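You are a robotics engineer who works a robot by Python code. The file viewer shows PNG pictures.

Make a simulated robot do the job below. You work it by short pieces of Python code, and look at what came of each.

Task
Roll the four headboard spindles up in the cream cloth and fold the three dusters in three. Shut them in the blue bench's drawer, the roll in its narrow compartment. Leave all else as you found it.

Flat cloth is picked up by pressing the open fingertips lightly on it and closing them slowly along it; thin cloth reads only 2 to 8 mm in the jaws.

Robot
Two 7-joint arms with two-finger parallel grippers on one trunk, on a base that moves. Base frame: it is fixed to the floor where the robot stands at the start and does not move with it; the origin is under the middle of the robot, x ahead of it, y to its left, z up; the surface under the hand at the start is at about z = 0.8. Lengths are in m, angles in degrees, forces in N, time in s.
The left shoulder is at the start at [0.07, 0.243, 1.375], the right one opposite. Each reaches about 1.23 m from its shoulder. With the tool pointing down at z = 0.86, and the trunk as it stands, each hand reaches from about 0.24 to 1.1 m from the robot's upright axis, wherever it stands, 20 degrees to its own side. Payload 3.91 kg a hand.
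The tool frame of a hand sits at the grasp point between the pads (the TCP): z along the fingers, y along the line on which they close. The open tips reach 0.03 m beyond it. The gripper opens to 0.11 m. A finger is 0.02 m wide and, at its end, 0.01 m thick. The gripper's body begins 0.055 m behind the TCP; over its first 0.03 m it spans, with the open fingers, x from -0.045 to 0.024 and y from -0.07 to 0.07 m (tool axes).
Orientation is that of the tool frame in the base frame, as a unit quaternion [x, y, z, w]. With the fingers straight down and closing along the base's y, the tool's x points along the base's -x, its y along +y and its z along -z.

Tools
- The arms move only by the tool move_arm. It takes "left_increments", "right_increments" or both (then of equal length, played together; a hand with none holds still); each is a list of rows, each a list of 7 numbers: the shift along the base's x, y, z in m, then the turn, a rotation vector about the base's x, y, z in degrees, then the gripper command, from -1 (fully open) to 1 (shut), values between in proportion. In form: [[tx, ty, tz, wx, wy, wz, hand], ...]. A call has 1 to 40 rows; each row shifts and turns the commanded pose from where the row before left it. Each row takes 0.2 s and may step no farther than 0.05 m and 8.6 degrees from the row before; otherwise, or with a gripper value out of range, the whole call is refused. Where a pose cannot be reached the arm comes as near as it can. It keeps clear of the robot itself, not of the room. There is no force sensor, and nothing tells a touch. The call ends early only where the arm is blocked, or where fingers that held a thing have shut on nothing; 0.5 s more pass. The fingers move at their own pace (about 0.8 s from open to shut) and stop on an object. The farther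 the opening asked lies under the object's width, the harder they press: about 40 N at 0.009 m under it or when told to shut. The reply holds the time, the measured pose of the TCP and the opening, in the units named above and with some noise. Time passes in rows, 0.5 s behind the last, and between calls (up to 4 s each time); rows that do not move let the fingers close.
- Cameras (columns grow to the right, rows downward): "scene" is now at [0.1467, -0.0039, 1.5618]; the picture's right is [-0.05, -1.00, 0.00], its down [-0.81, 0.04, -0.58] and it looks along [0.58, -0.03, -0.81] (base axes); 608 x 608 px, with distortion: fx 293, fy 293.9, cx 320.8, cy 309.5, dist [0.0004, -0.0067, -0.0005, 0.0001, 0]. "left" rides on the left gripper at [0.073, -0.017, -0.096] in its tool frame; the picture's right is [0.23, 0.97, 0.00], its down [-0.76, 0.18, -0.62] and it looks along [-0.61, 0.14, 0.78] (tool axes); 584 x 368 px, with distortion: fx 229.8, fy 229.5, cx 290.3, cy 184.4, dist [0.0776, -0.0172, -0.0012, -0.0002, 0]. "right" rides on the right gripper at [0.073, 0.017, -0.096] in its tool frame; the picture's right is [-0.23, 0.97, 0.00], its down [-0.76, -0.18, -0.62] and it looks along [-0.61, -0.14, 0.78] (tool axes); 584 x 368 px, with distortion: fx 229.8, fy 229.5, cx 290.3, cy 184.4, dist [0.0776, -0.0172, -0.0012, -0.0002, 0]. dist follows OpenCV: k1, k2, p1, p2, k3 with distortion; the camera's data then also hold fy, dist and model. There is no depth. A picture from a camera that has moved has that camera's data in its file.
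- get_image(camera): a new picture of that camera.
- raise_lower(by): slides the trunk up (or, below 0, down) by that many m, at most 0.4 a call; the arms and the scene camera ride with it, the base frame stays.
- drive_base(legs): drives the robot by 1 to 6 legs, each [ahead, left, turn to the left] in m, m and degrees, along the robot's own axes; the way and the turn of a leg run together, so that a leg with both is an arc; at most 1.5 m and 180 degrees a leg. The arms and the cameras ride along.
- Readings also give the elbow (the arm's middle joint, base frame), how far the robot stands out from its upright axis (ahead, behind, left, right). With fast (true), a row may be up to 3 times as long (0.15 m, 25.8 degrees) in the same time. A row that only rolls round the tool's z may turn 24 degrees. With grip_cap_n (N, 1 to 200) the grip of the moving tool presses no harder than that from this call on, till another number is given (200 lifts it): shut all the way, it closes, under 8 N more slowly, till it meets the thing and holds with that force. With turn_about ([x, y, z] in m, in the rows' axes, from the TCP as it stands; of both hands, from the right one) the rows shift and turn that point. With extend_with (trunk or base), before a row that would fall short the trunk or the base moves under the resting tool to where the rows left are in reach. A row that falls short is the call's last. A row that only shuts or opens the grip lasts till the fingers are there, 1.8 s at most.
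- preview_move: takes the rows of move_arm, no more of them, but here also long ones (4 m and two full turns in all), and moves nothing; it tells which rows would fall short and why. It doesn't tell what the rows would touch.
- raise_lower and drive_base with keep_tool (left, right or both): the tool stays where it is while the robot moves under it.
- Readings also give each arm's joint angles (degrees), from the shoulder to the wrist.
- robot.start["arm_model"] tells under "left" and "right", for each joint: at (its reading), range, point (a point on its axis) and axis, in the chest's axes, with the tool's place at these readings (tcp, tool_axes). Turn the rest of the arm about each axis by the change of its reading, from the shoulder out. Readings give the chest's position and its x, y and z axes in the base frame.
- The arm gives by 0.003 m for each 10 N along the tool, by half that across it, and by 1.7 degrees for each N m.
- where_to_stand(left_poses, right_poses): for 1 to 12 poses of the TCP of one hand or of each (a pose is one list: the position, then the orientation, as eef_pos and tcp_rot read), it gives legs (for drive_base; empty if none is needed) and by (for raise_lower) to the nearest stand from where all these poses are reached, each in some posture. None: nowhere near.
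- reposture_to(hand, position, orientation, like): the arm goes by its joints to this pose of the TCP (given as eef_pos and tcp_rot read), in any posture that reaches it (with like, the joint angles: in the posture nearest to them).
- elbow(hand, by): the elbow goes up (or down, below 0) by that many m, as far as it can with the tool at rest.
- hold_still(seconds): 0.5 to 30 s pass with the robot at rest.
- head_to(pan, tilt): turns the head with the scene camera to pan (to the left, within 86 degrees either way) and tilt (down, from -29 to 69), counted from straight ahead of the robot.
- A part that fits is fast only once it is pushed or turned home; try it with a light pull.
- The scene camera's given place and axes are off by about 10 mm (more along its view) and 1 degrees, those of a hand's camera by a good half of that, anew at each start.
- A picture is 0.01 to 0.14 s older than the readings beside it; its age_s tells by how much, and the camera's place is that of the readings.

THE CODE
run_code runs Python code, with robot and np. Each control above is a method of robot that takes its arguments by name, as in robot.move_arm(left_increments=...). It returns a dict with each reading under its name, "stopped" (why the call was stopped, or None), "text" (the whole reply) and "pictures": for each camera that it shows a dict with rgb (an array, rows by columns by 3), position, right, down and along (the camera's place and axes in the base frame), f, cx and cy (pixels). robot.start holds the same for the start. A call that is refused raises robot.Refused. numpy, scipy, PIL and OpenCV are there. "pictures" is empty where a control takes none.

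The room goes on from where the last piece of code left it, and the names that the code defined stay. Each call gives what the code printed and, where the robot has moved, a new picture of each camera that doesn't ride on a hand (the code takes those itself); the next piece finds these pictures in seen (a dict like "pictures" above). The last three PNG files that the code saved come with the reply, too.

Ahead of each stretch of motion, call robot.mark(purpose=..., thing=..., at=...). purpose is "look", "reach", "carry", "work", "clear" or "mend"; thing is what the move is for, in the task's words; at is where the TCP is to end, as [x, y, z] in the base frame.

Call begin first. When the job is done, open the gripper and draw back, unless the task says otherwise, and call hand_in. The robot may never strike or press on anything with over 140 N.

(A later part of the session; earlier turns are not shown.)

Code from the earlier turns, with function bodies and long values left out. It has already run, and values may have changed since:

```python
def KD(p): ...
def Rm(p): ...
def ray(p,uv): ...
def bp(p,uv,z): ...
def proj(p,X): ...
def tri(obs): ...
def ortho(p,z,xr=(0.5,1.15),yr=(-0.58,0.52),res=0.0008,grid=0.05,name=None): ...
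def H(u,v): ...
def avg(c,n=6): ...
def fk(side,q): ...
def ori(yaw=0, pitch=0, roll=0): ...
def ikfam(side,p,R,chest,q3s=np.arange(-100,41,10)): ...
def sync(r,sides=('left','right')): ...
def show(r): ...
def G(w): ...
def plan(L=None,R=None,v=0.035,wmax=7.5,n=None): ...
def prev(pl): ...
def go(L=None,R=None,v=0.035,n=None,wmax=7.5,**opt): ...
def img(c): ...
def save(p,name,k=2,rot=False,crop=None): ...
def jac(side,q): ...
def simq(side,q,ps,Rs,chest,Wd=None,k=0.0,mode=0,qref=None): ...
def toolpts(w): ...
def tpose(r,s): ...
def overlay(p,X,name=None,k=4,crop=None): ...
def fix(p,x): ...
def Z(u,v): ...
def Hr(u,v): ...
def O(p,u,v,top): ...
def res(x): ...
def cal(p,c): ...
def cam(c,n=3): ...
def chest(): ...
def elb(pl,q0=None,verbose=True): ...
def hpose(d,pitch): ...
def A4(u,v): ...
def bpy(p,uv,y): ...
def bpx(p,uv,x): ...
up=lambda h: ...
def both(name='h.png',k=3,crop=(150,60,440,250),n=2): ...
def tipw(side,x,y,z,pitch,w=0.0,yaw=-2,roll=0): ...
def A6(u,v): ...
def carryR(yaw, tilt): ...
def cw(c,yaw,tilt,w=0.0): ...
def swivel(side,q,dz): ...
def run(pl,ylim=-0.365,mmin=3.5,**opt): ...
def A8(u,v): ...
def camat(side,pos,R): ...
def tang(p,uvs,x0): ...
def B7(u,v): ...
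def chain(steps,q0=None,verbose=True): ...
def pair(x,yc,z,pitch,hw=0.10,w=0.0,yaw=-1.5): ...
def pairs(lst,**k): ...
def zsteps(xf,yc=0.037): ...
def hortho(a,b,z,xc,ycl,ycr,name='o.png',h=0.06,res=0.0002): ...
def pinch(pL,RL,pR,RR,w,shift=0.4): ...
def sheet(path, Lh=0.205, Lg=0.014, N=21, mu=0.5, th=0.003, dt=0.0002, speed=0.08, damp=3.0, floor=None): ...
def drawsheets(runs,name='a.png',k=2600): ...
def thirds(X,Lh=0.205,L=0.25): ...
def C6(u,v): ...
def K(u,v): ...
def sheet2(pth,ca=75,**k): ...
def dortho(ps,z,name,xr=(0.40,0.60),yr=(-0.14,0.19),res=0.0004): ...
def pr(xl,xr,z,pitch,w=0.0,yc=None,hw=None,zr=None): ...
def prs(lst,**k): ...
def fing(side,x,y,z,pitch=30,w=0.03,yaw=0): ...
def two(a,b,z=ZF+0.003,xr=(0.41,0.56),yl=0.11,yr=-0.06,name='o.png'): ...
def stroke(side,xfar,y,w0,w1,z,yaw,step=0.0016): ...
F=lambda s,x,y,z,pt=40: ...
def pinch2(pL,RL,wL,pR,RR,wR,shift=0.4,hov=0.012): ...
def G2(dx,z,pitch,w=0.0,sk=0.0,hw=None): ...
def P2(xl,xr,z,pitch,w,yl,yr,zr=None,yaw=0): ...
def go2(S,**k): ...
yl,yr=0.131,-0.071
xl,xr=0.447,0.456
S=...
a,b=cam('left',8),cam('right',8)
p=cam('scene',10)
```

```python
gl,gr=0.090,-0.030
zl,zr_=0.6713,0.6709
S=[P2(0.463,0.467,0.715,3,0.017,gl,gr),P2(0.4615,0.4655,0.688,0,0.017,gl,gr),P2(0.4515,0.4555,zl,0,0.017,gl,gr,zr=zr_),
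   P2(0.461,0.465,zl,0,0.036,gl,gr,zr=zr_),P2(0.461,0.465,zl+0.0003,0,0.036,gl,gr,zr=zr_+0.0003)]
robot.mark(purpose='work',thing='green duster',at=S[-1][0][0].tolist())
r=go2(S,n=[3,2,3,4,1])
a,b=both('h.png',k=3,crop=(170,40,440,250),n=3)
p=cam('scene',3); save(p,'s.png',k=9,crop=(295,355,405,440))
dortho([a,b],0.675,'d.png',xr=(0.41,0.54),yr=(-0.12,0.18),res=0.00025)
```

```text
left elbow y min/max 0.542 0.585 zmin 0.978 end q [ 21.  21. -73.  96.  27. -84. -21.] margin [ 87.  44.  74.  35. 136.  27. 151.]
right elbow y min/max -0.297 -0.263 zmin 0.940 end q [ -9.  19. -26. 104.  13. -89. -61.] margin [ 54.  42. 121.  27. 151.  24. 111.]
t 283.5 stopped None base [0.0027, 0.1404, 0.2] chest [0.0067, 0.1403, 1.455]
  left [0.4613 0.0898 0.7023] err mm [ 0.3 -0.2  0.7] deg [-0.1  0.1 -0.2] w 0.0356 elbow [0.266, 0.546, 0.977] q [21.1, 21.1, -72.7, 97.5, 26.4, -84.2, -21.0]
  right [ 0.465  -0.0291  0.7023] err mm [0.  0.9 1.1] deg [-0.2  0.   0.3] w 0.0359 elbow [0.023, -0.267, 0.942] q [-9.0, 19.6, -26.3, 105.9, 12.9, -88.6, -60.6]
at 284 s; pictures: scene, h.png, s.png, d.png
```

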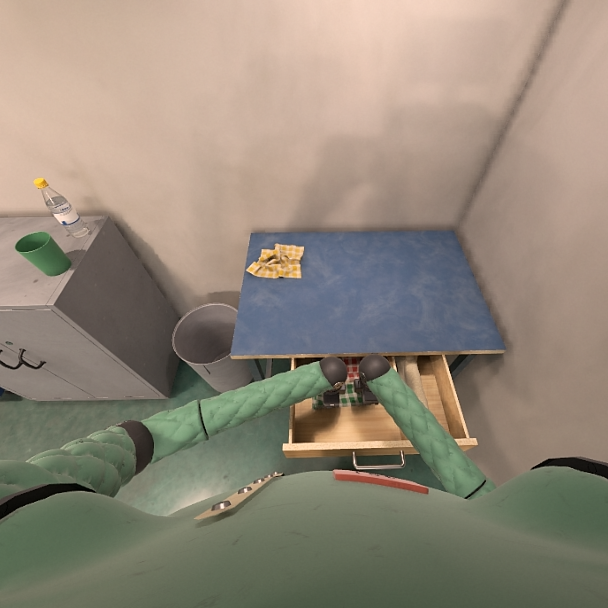

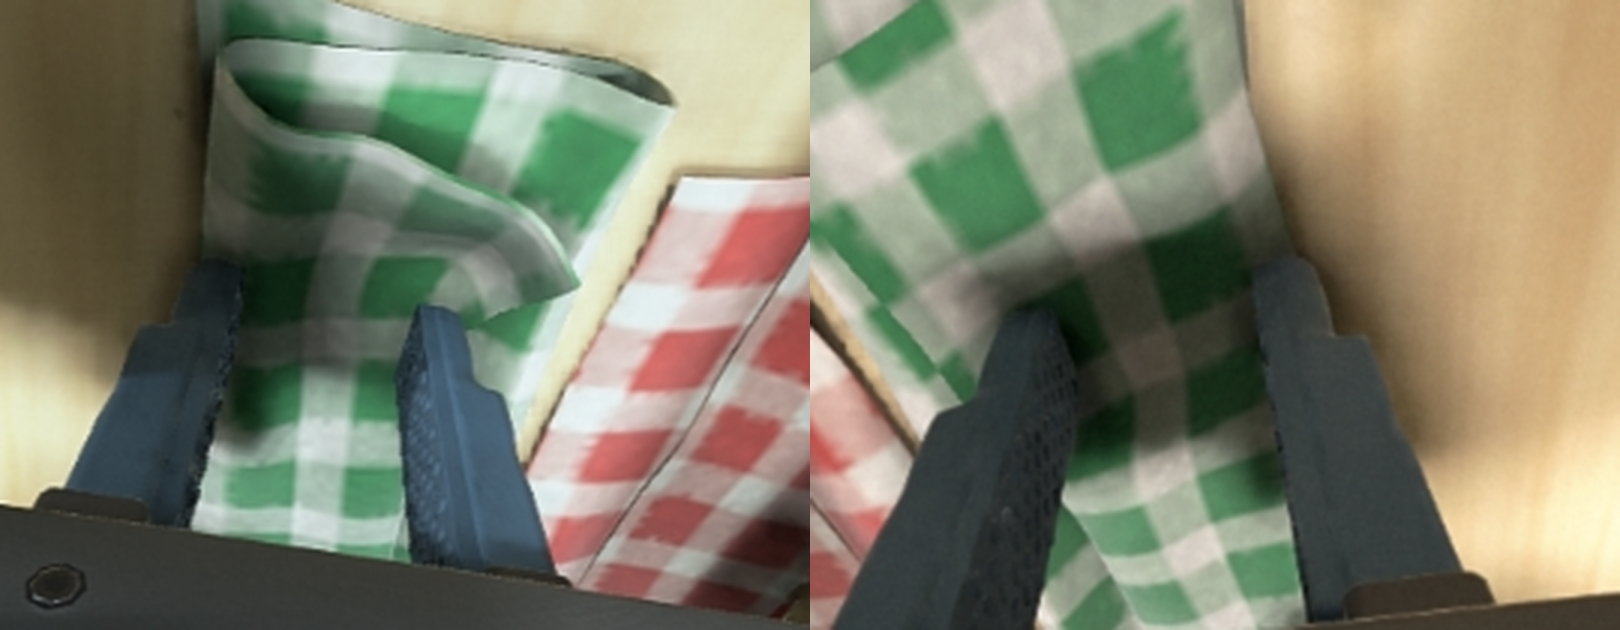

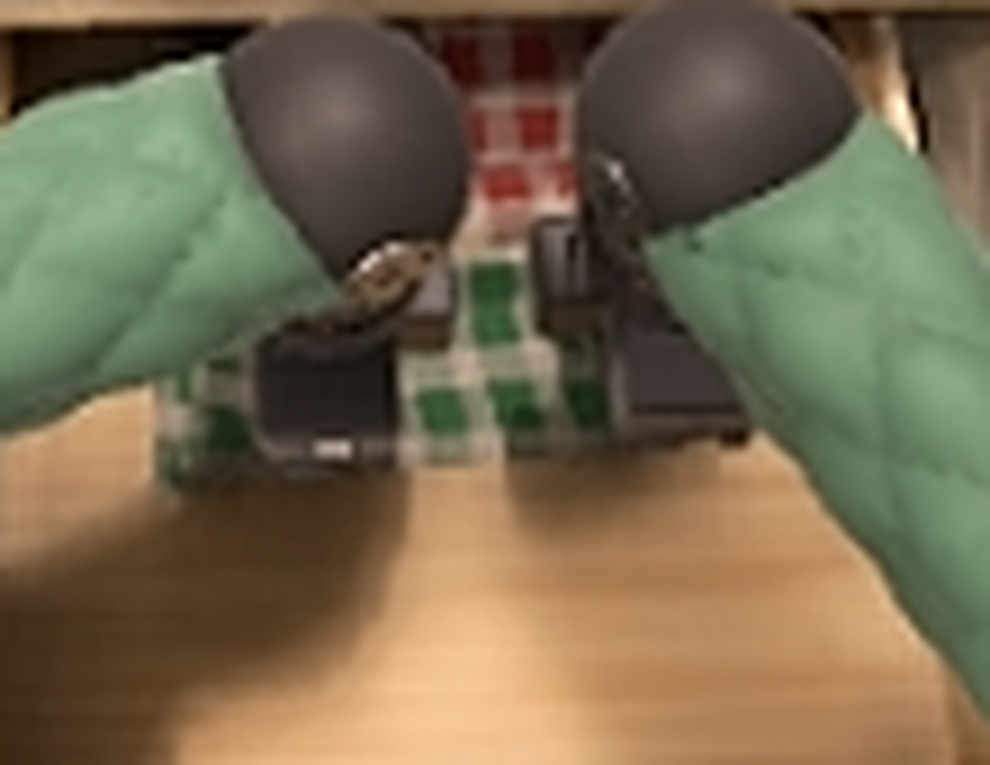

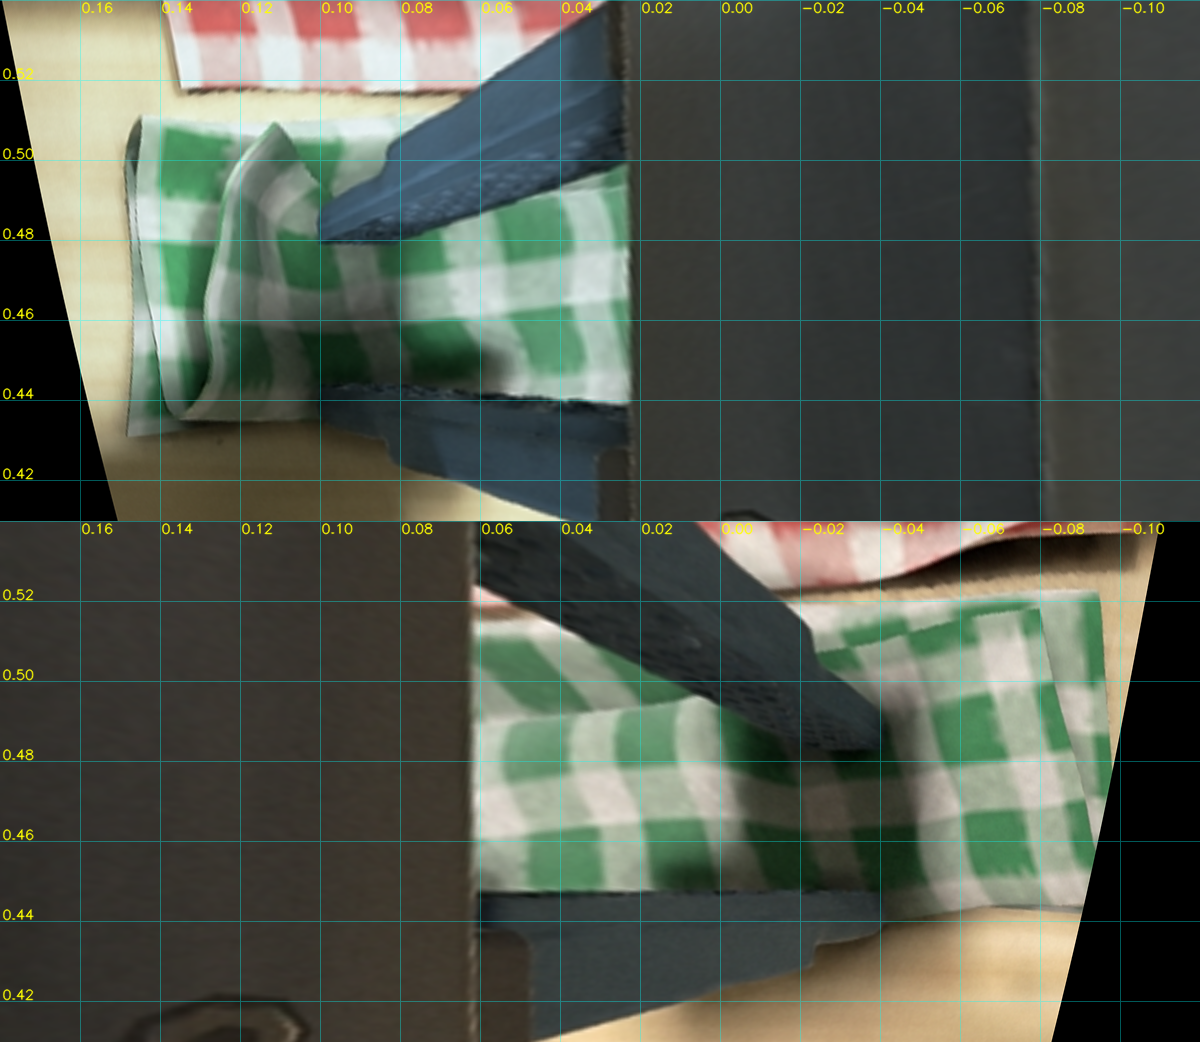

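```python
S=[P2(0.374,0.372,zl-0.0002,0,0.036,gl,gr,zr=zr_-0.0002),P2(0.374,0.372,0.690,0,0.036,gl,gr),P2(0.42,0.42,0.755,12,0.030,0.105,-0.045)]
robot.mark(purpose='carry',thing='green duster',at=S[0][0][0].tolist())
r=go2(S,n=[8,2,3])
a,b=both('h.png',k=1.9,crop=(80,0,500,300),n=3)
p=cam('scene',3); save(p,'s.png',k=7,crop=(275,345,425,475))
dortho([a,b],0.675,'d.png',xr=(0.30,0.63),yr=(-0.13,0.18),res=0.0005)
```

```text
left elbow y min/max 0.547 0.587 zmin 0.969 end q [ 19.  26. -76. 113.  14. -89. -14.] margin [ 82.  44.  71.  31. 138.  26. 152.]
right elbow y min/max -0.309 -0.270 zmin 0.944 end q [-18.  24. -25. 121.   7. -84. -57.] margin [ 48.  43. 120.  23. 151.  27. 112.]
t 286.7 stopped None base [0.0027, 0.1404, 0.2] chest [0.0064, 0.1403, 1.4544]
  left [0.4146 0.1046 0.7841] err mm [ 0.8 -0.4 -0.2] deg [-0.2  0.4 -0.3] w 0.0316 elbow [0.245, 0.59, 0.986] q [19.5, 26.2, -76.0, 113.5, 13.7, -89.4, -13.1]
  right [ 0.4148 -0.0439  0.7857] err mm [1.  1.1 1.4] deg [-0.1  0.2  0.2] w 0.0289 elbow [-0.053, -0.308, 0.97] q [-18.2, 24.1, -24.7, 122.0, 6.3, -84.5, -57.3]
at 287 s; pictures: scene, h.png, s.png, d.png
```

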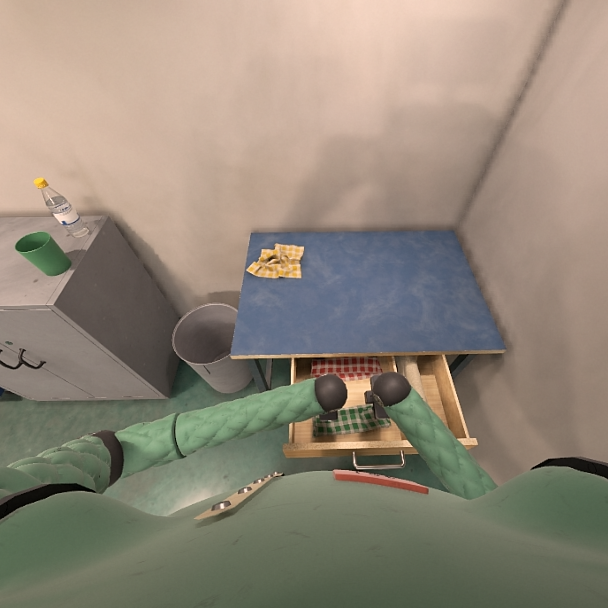

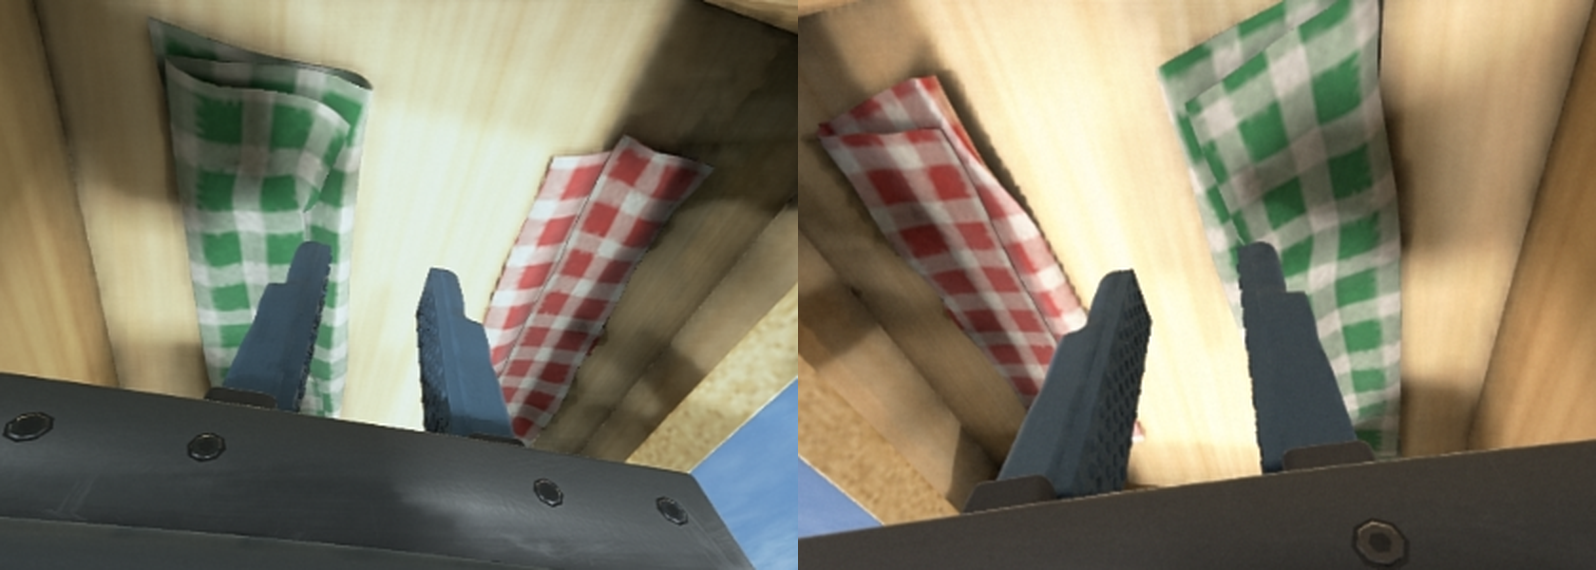

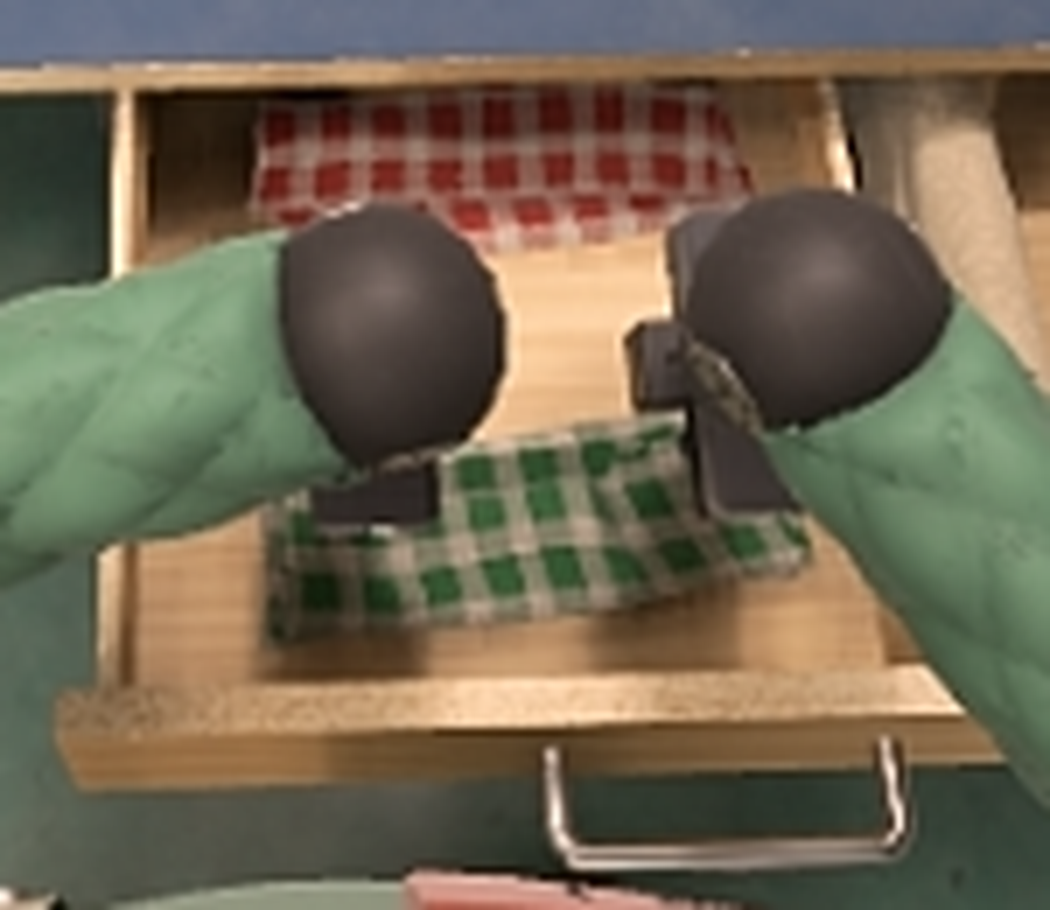

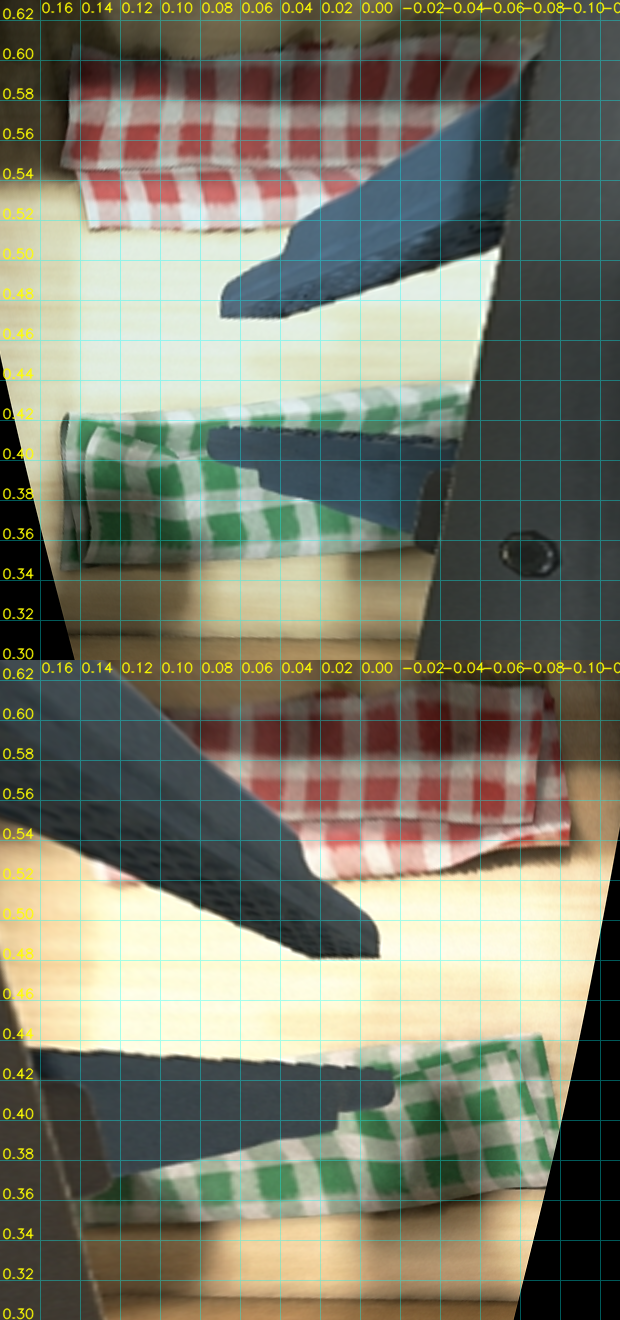

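```python
def F2(xl,xr,z,pitch,yl,yr,zr=None,w=0.0): return fing('left',xl,yl,z,pitch,w),fing('right',xr,yr,z if zr is None else zr,pitch,w)
rl,rr=0.108,-0.050
S=[F2(0.510,0.515,0.700,26,rl,rr,w=0.016),F2(0.531,0.538,0.682,26,rl,rr,w=0.016),F2(0.531,0.538,0.6703,26,rl,rr,zr=0.6699,w=0.016),F2(0.486,0.486,0.6703,26,rl,rr,zr=0.6699,w=0.016),F2(0.484,0.484,0.686,22,rl,rr,w=0.016),
   P2(0.478,0.478,0.697,-2,0.028,0.112,-0.058)]
for s in S[:3]:
    for k in s:
        P,R_,w=k; c=P+R_.apply([0,0,-0.055]); ax=np.array([np.cos(np.radians(26)),0,np.sin(np.radians(26))]); print((c+0.052*ax).round(3),end=' ')
    print()
robot.mark(purpose='mend',thing='red duster',at=S[-1][0][0].tolist())
r=go2(S,n=[3,2,2,5,2,4])
a,b=both('h.png',k=2.2,crop=(130,0,480,300),n=3)
two(a,b,z=0.674,xr=(0.42,0.58),yl=0.105,yr=-0.06)
```

```text
[0.534 0.108 0.806] [ 0.539 -0.05   0.806] 
[0.555 0.108 0.788] [ 0.562 -0.05   0.788] 
[0.555 0.108 0.777] [ 0.562 -0.05   0.776] 
left elbow y min/max 0.562 0.584 zmin 0.984 end q [ 23.  23. -72.  98.  32. -86. -22.] margin [ 86.  46.  69.  36. 132.  29. 150.]
right elbow y min/max -0.300 -0.277 zmin 0.945 end q [ -7.  21. -24. 106.  17. -93. -62.] margin [ 51.  43. 122.  28. 147.  22. 110.]
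t 290.8 stopped None base [0.0027, 0.1404, 0.2] chest [0.0082, 0.1401, 1.4544]
  left [0.4786 0.1112 0.7271] err mm [-0.4 -0.8  0.1] deg [-0.4  0.   0. ] w 0.0281 elbow [0.279, 0.566, 0.989] q [22.9, 23.3, -71.5, 99.9, 30.7, -86.0, -22.0]
  right [ 0.4792 -0.0579  0.7283] err mm [0.2 0.1 1.3] deg [ 0.2  0.  -0. ] w 0.0278 elbow [0.035, -0.285, 0.947] q [-7.8, 21.5, -24.0, 107.7, 17.0, -92.6, -61.8]
at 291 s; pictures: scene, h.png, o.png
```

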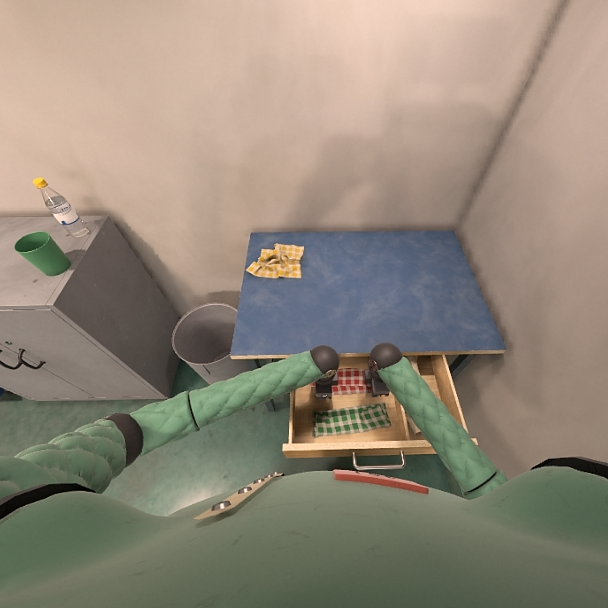

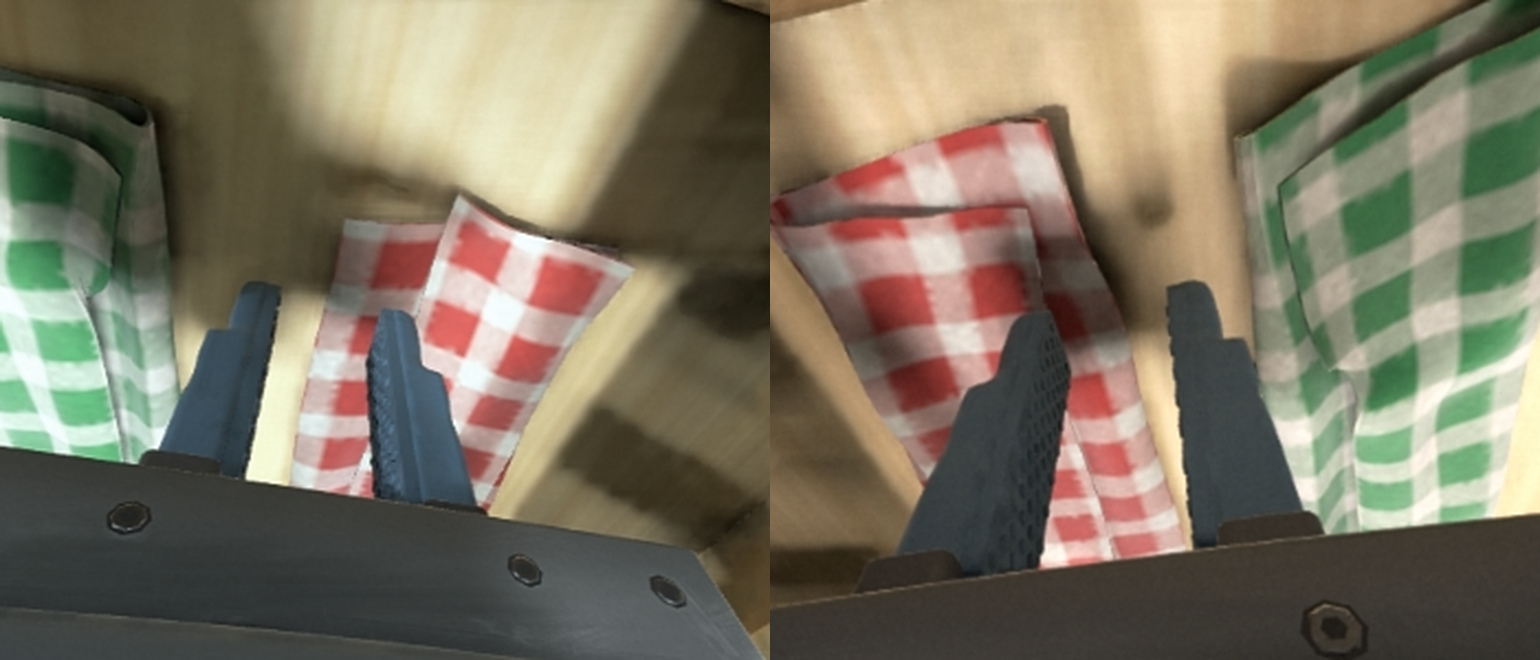

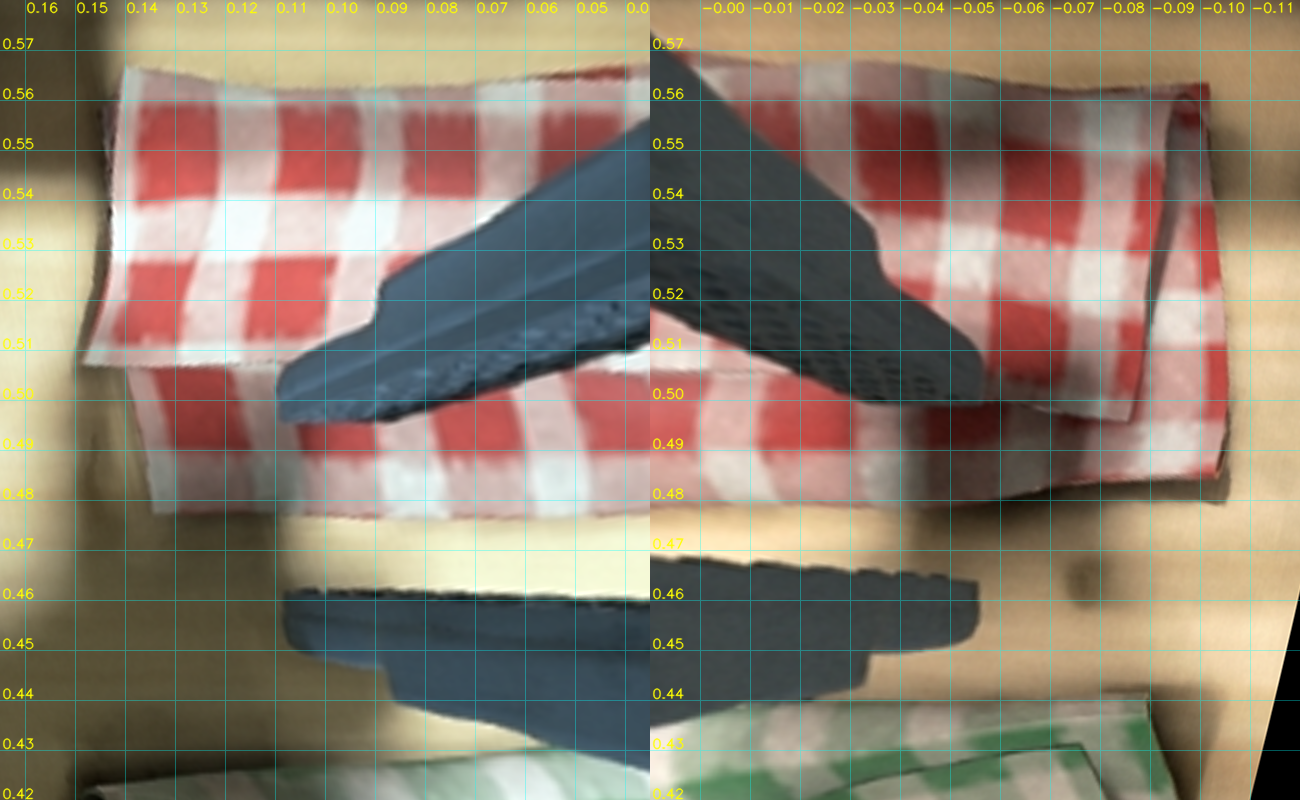

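```python
rl,rr=0.112,-0.058
def P3(xl,xr,zl,zr,pitch,wl,wr,yl,yr,yaw=0): return tipw('left',xl,yl,zl,pitch,wl,yaw),tipw('right',xr,yr,zr,pitch,wr,yaw)
S=[P3(0.486,0.4855,0.680,0.680,0,0.032,0.025,rl,rr),P3(0.486,0.4855,0.6692,0.6687,0,0.032,0.025,rl,rr),P3(0.486,0.4855,0.6692,0.6687,0,0.032,0.025,rl,rr),
   P3(0.499,0.4955,0.6692,0.6687,0,0.004,0.004,rl,rr),P3(0.500,0.4965,0.6692,0.6687,0,0.0,0.0,rl,rr)]
robot.mark(purpose='mend',thing='red duster',at=S[-1][0][0].tolist())
r=go2(S,n=[2,2,1,6,1],grip_cap_n=30)
a,b=both('h.png',k=3,crop=(170,40,440,250),n=3)
```

```text
left elbow y min/max 0.552 0.560 zmin 0.988 end q [ 23.  22. -72.  94.  30. -82. -24.] margin [ 89.  45.  75.  47. 134.  30. 148.]
right elbow y min/max -0.282 -0.276 zmin 0.942 end q [ -6.  20. -25. 102.  16. -88. -63.] margin [ 59.  43. 122.  39. 148.  24. 109.]
t 293.6 stopped None base [0.0027, 0.1404, 0.2] chest [0.0063, 0.1403, 1.4545]
  left [0.4999 0.1113 0.7013] err mm [-0.1 -0.7  2.1] deg [-0.1  0.1 -0. ] w 0.0008 elbow [0.284, 0.556, 0.988] q [23.4, 22.2, -71.7, 95.4, 29.2, -82.7, -23.5]
  right [ 0.4973 -0.057   0.7014] err mm [0.8 1.  2.7] deg [-0.2 -0.1  0.1] w 0.0019 elbow [0.048, -0.28, 0.944] q [-6.3, 20.9, -25.0, 103.4, 15.7, -88.2, -62.1]
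at 295 s; pictures: scene, h.png
```

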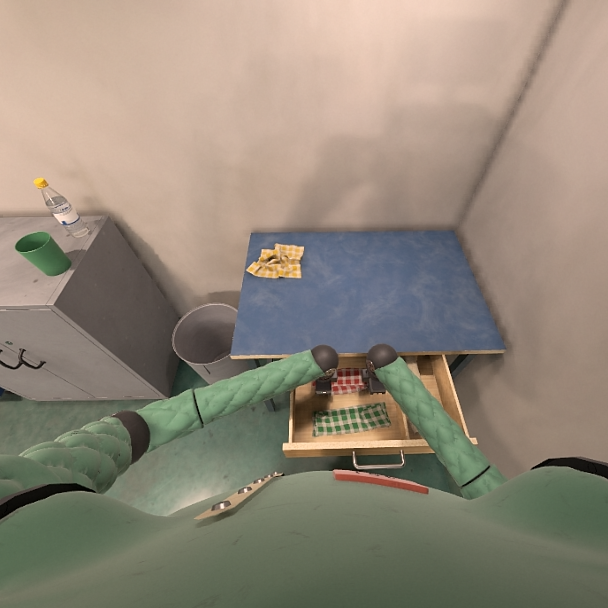

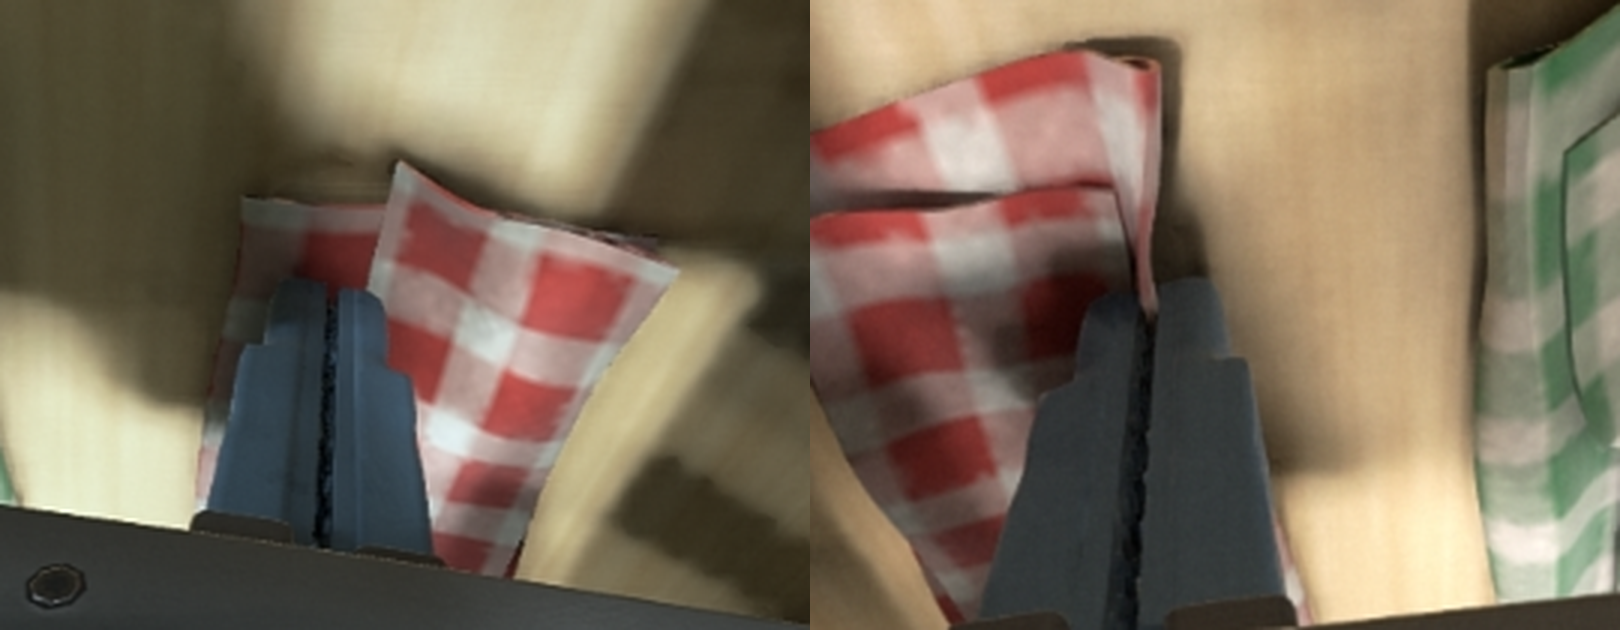

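```python
a=cam('left',3); ortho(a,0.672,xr=(0.45,0.56),yr=(0.07,0.17),res=0.0002,grid=0.01,name='o.png')
def TL(x,z,pitch,w,y=None): return tipw('left',x,rl if y is None else y,z,pitch,w,0)
robot.mark(purpose='mend',thing='red duster',at=TL(0.5,0.669,1.5,0)[0].tolist())
r=go(L=[TL(0.500,0.680,0,0.004),TL(0.487,0.681,1.5,0.032),TL(0.487,0.6686,1.5,0.032),TL(0.487,0.6686,1.5,0.032),TL(0.500,0.6688,1.5,0.004),TL(0.501,0.6688,1.5,0.0)],n=[1,2,2,1,6,1],grip_cap_n=30)
a,b=both('h.png',k=3,crop=(170,40,440,250),n=3)
```

```text
left elbow y min/max 0.553 0.560 zmin 0.988 end q [ 23.  22. -72.  94.  28. -81. -24.] margin [ 88.  45.  75.  47. 134.  32. 148.]
t 299.2 stopped None base [0.0027, 0.1404, 0.2] chest [0.0065, 0.1402, 1.4545]
  left [0.4995 0.1108 0.7014] err mm [-0.7 -1.2  2.6] deg [-0.3  0.2 -0. ] w 0.003 elbow [0.282, 0.558, 0.988] q [23.1, 22.4, -71.9, 95.9, 27.8, -82.0, -23.0]
  right [ 0.4974 -0.0569  0.7014] err mm [0.9 1.1 2.7] deg [-0.2 -0.1  0.1] w 0.0019 elbow [0.048, -0.28, 0.944] q [-6.3, 20.9, -25.0, 103.4, 15.6, -88.2, -62.1]
at 299 s; pictures: scene, o.png, h.png
```

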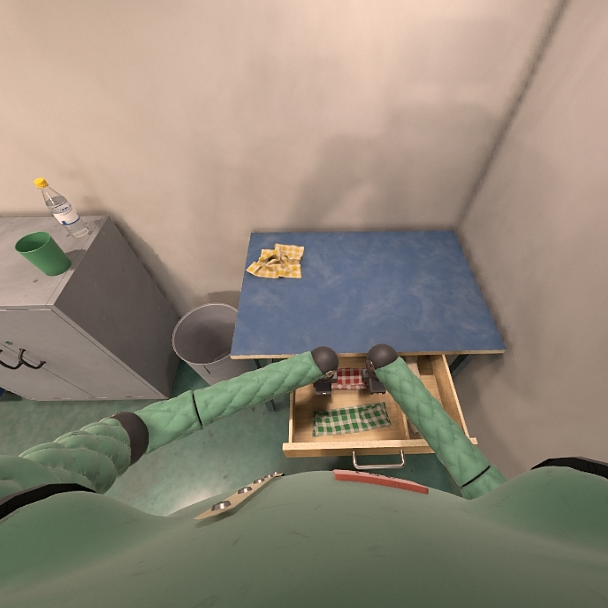

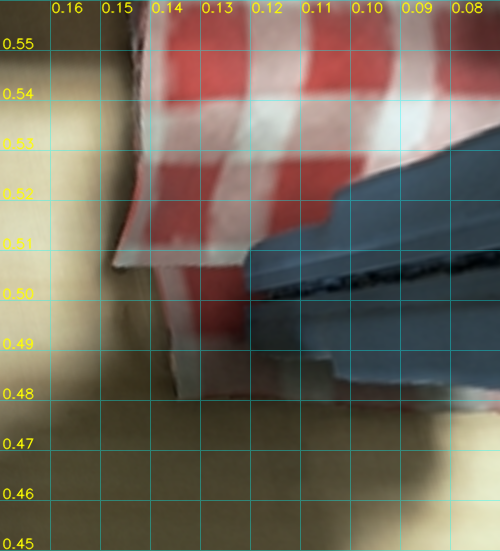

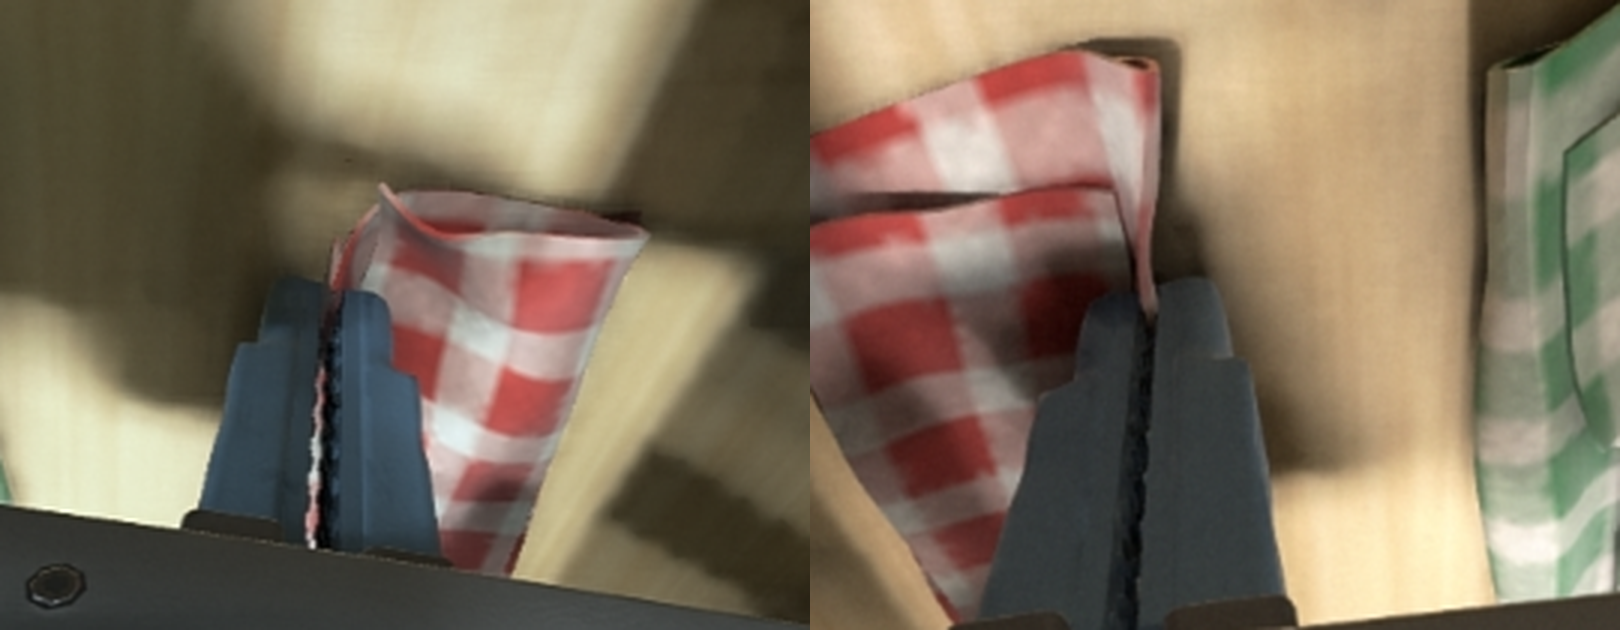

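```python
S=[P2(0.497,0.495,0.695,2,0.0,rl,rr),P2(0.497,0.497,0.775,10,0.0,rl,rr),P2(0.515,0.515,0.850,16,0.0,rl,rr)]
robot.mark(purpose='mend',thing='red duster',at=S[-1][0][0].tolist())
r=go2(S,v=0.022)
a,b=both('h.png',k=2.2,crop=(130,0,480,300),n=1)
p=cam('scene',2); save(p,'s.png',k=8,crop=(290,335,410,445))
```

```text
left elbow y min/max 0.557 0.589 zmin 0.991 end q [ 27.  26. -71. 116.  19. -94. -16.] margin [ 89.  45.  75.  28. 136.  21. 149.]
right elbow y min/max -0.311 -0.281 zmin 0.944 end q [ -8.  24. -23. 124.  11. -93. -59.] margin [ 57.  44. 122.  20. 148.  22. 110.]
t 301.6 stopped None base [0.0027, 0.1404, 0.2] chest [0.0078, 0.14, 1.4545]
  left [0.5076 0.1113 0.8787] err mm [ 0.9 -0.7 -0.1] deg [ 0.   0.4 -0.2] w 0.0027 elbow [0.312, 0.591, 1.016] q [27.6, 26.1, -71.7, 116.8, 19.2, -94.9, -15.9]
  right [ 0.5071 -0.0575  0.8797] err mm [0.4 0.5 0.9] deg [-0.   0.1  0. ] w 0.0019 elbow [0.034, -0.314, 0.958] q [-8.2, 24.6, -22.5, 125.3, 11.1, -92.8, -58.3]
at 302 s; pictures: scene, h.png, s.png
```

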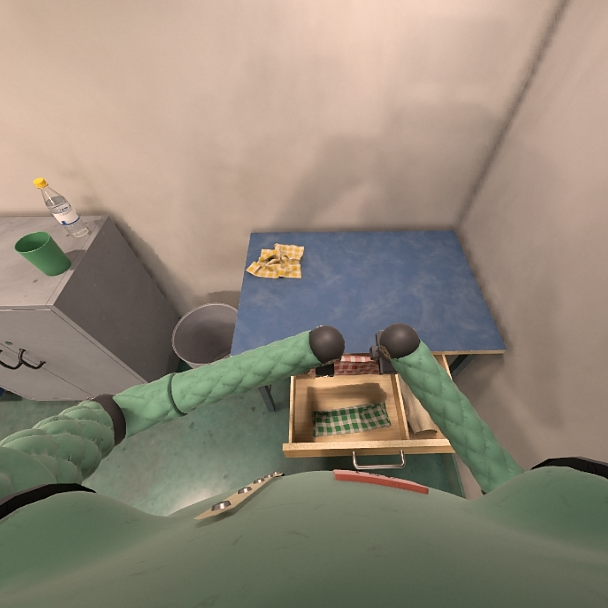

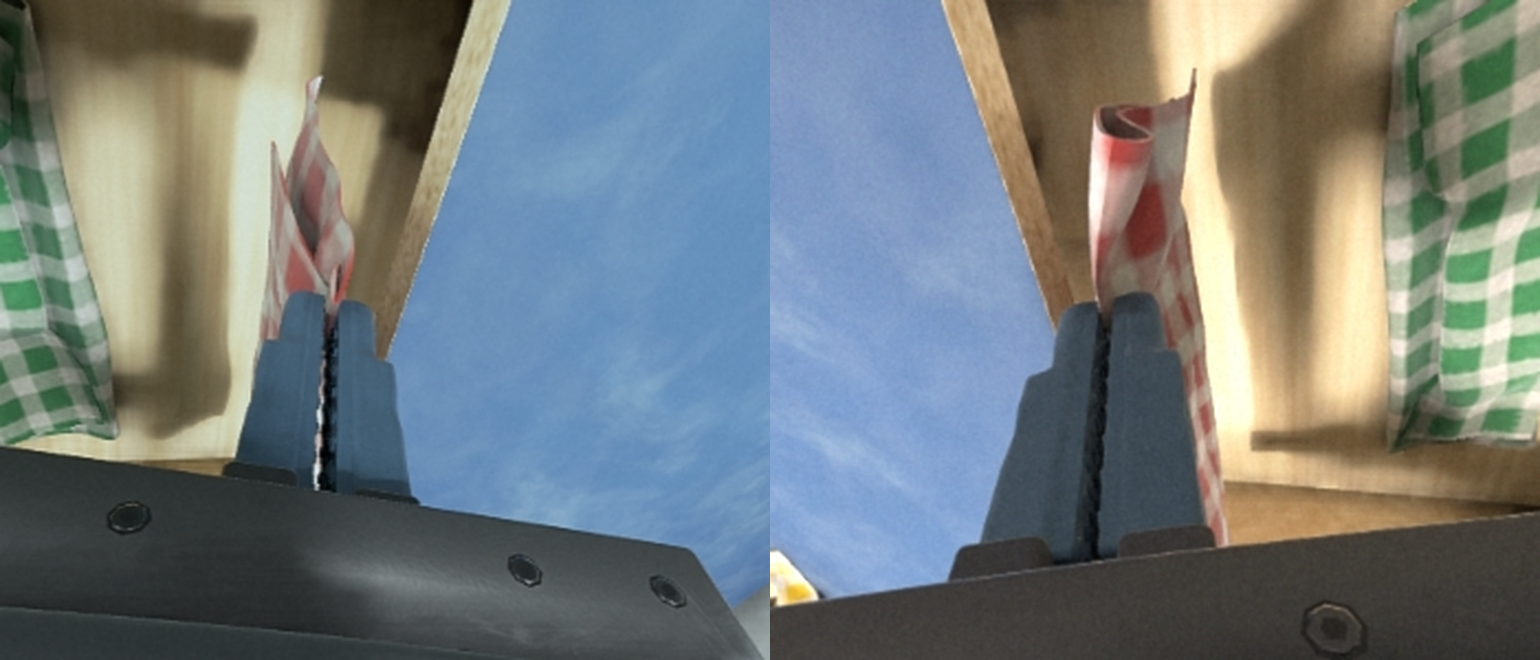

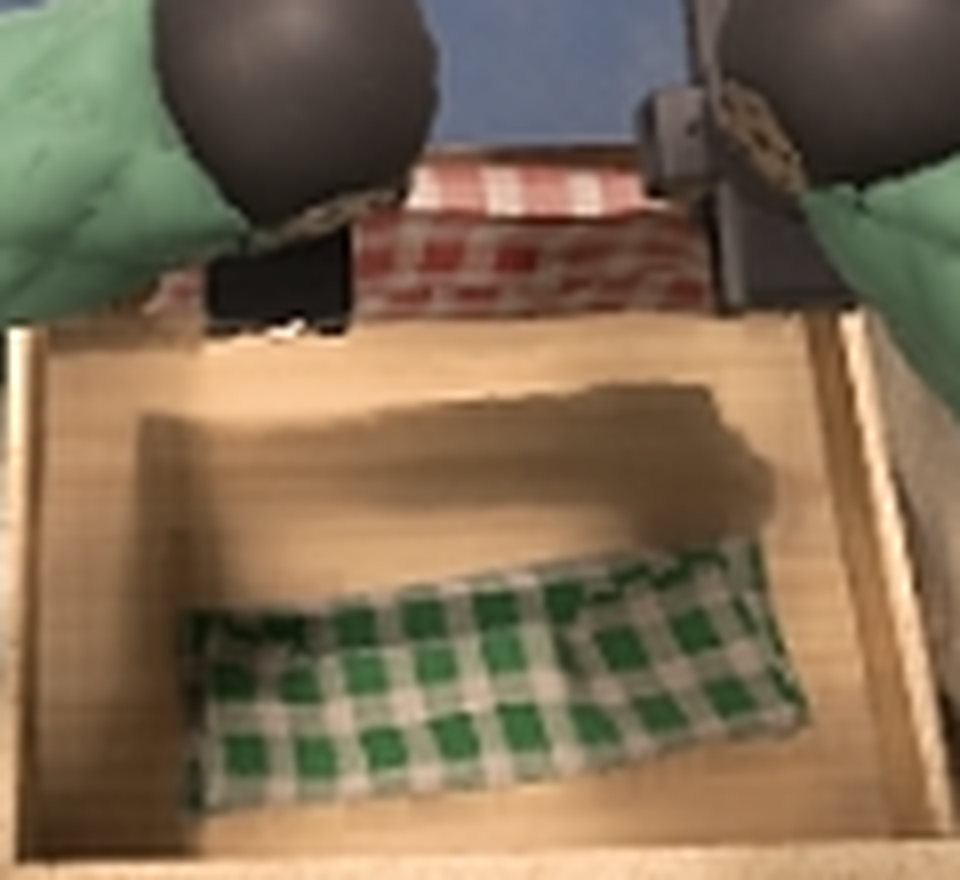

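```python
S=[P2(0.58,0.58,0.845,14,0.0,rl,rr),P2(0.70,0.70,0.825,8,0.0,rl,rr),P2(0.765,0.765,0.815,4,0.0,rl,rr),P2(0.772,0.772,0.813,4,0.03,rl,rr),P2(0.772,0.772,0.845,3,0.038,rl,rr),P2(0.67,0.67,0.85,0,0.038,0.12,-0.075)]
robot.mark(purpose='mend',thing='red duster',at=S[2][0][0].tolist())
r=go2(S,n=[3,5,3,3,2,4])
a,b=both('h.png',k=2.2,crop=(130,0,480,300),n=3)
p=cam('scene',3); save(p,'s.png',k=8,crop=(280,280,410,390))
two(a,b,z=0.804,xr=(0.59,0.75),yl=0.11,yr=-0.065)
```

```text
left elbow y min/max 0.491 0.585 zmin 1.023 end q [ 37.  20. -63.  94.  42. -95. -31.] margin [ 95.  38.  76.  30. 122.  20. 134.]
right elbow y min/max -0.307 -0.229 zmin 0.949 end q [  13.   19.  -21.  101.   23. -106.  -65.] margin [ 61.  38. 124.  22. 141.   9. 104.]
t 307.5 stopped None base [0.0027, 0.1404, 0.2] chest [0.0107, 0.1402, 1.4543]
  left [0.6683 0.1192 0.8816] err mm [-1.7 -0.8  1.6] deg [-0.2 -0.  -0.2] w 0.0378 elbow [0.393, 0.543, 1.05] q [36.8, 20.5, -62.7, 96.4, 41.4, -96.0, -29.7]
  right [ 0.669  -0.0742  0.8818] err mm [-1.   0.8  1.8] deg [ 0.  -0.2  0. ] w 0.0381 elbow [0.214, -0.265, 0.959] q [12.2, 19.0, -20.5, 103.7, 22.8, -107.2, -65.2]
at 308 s; pictures: scene, h.png, s.png, o.png
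```

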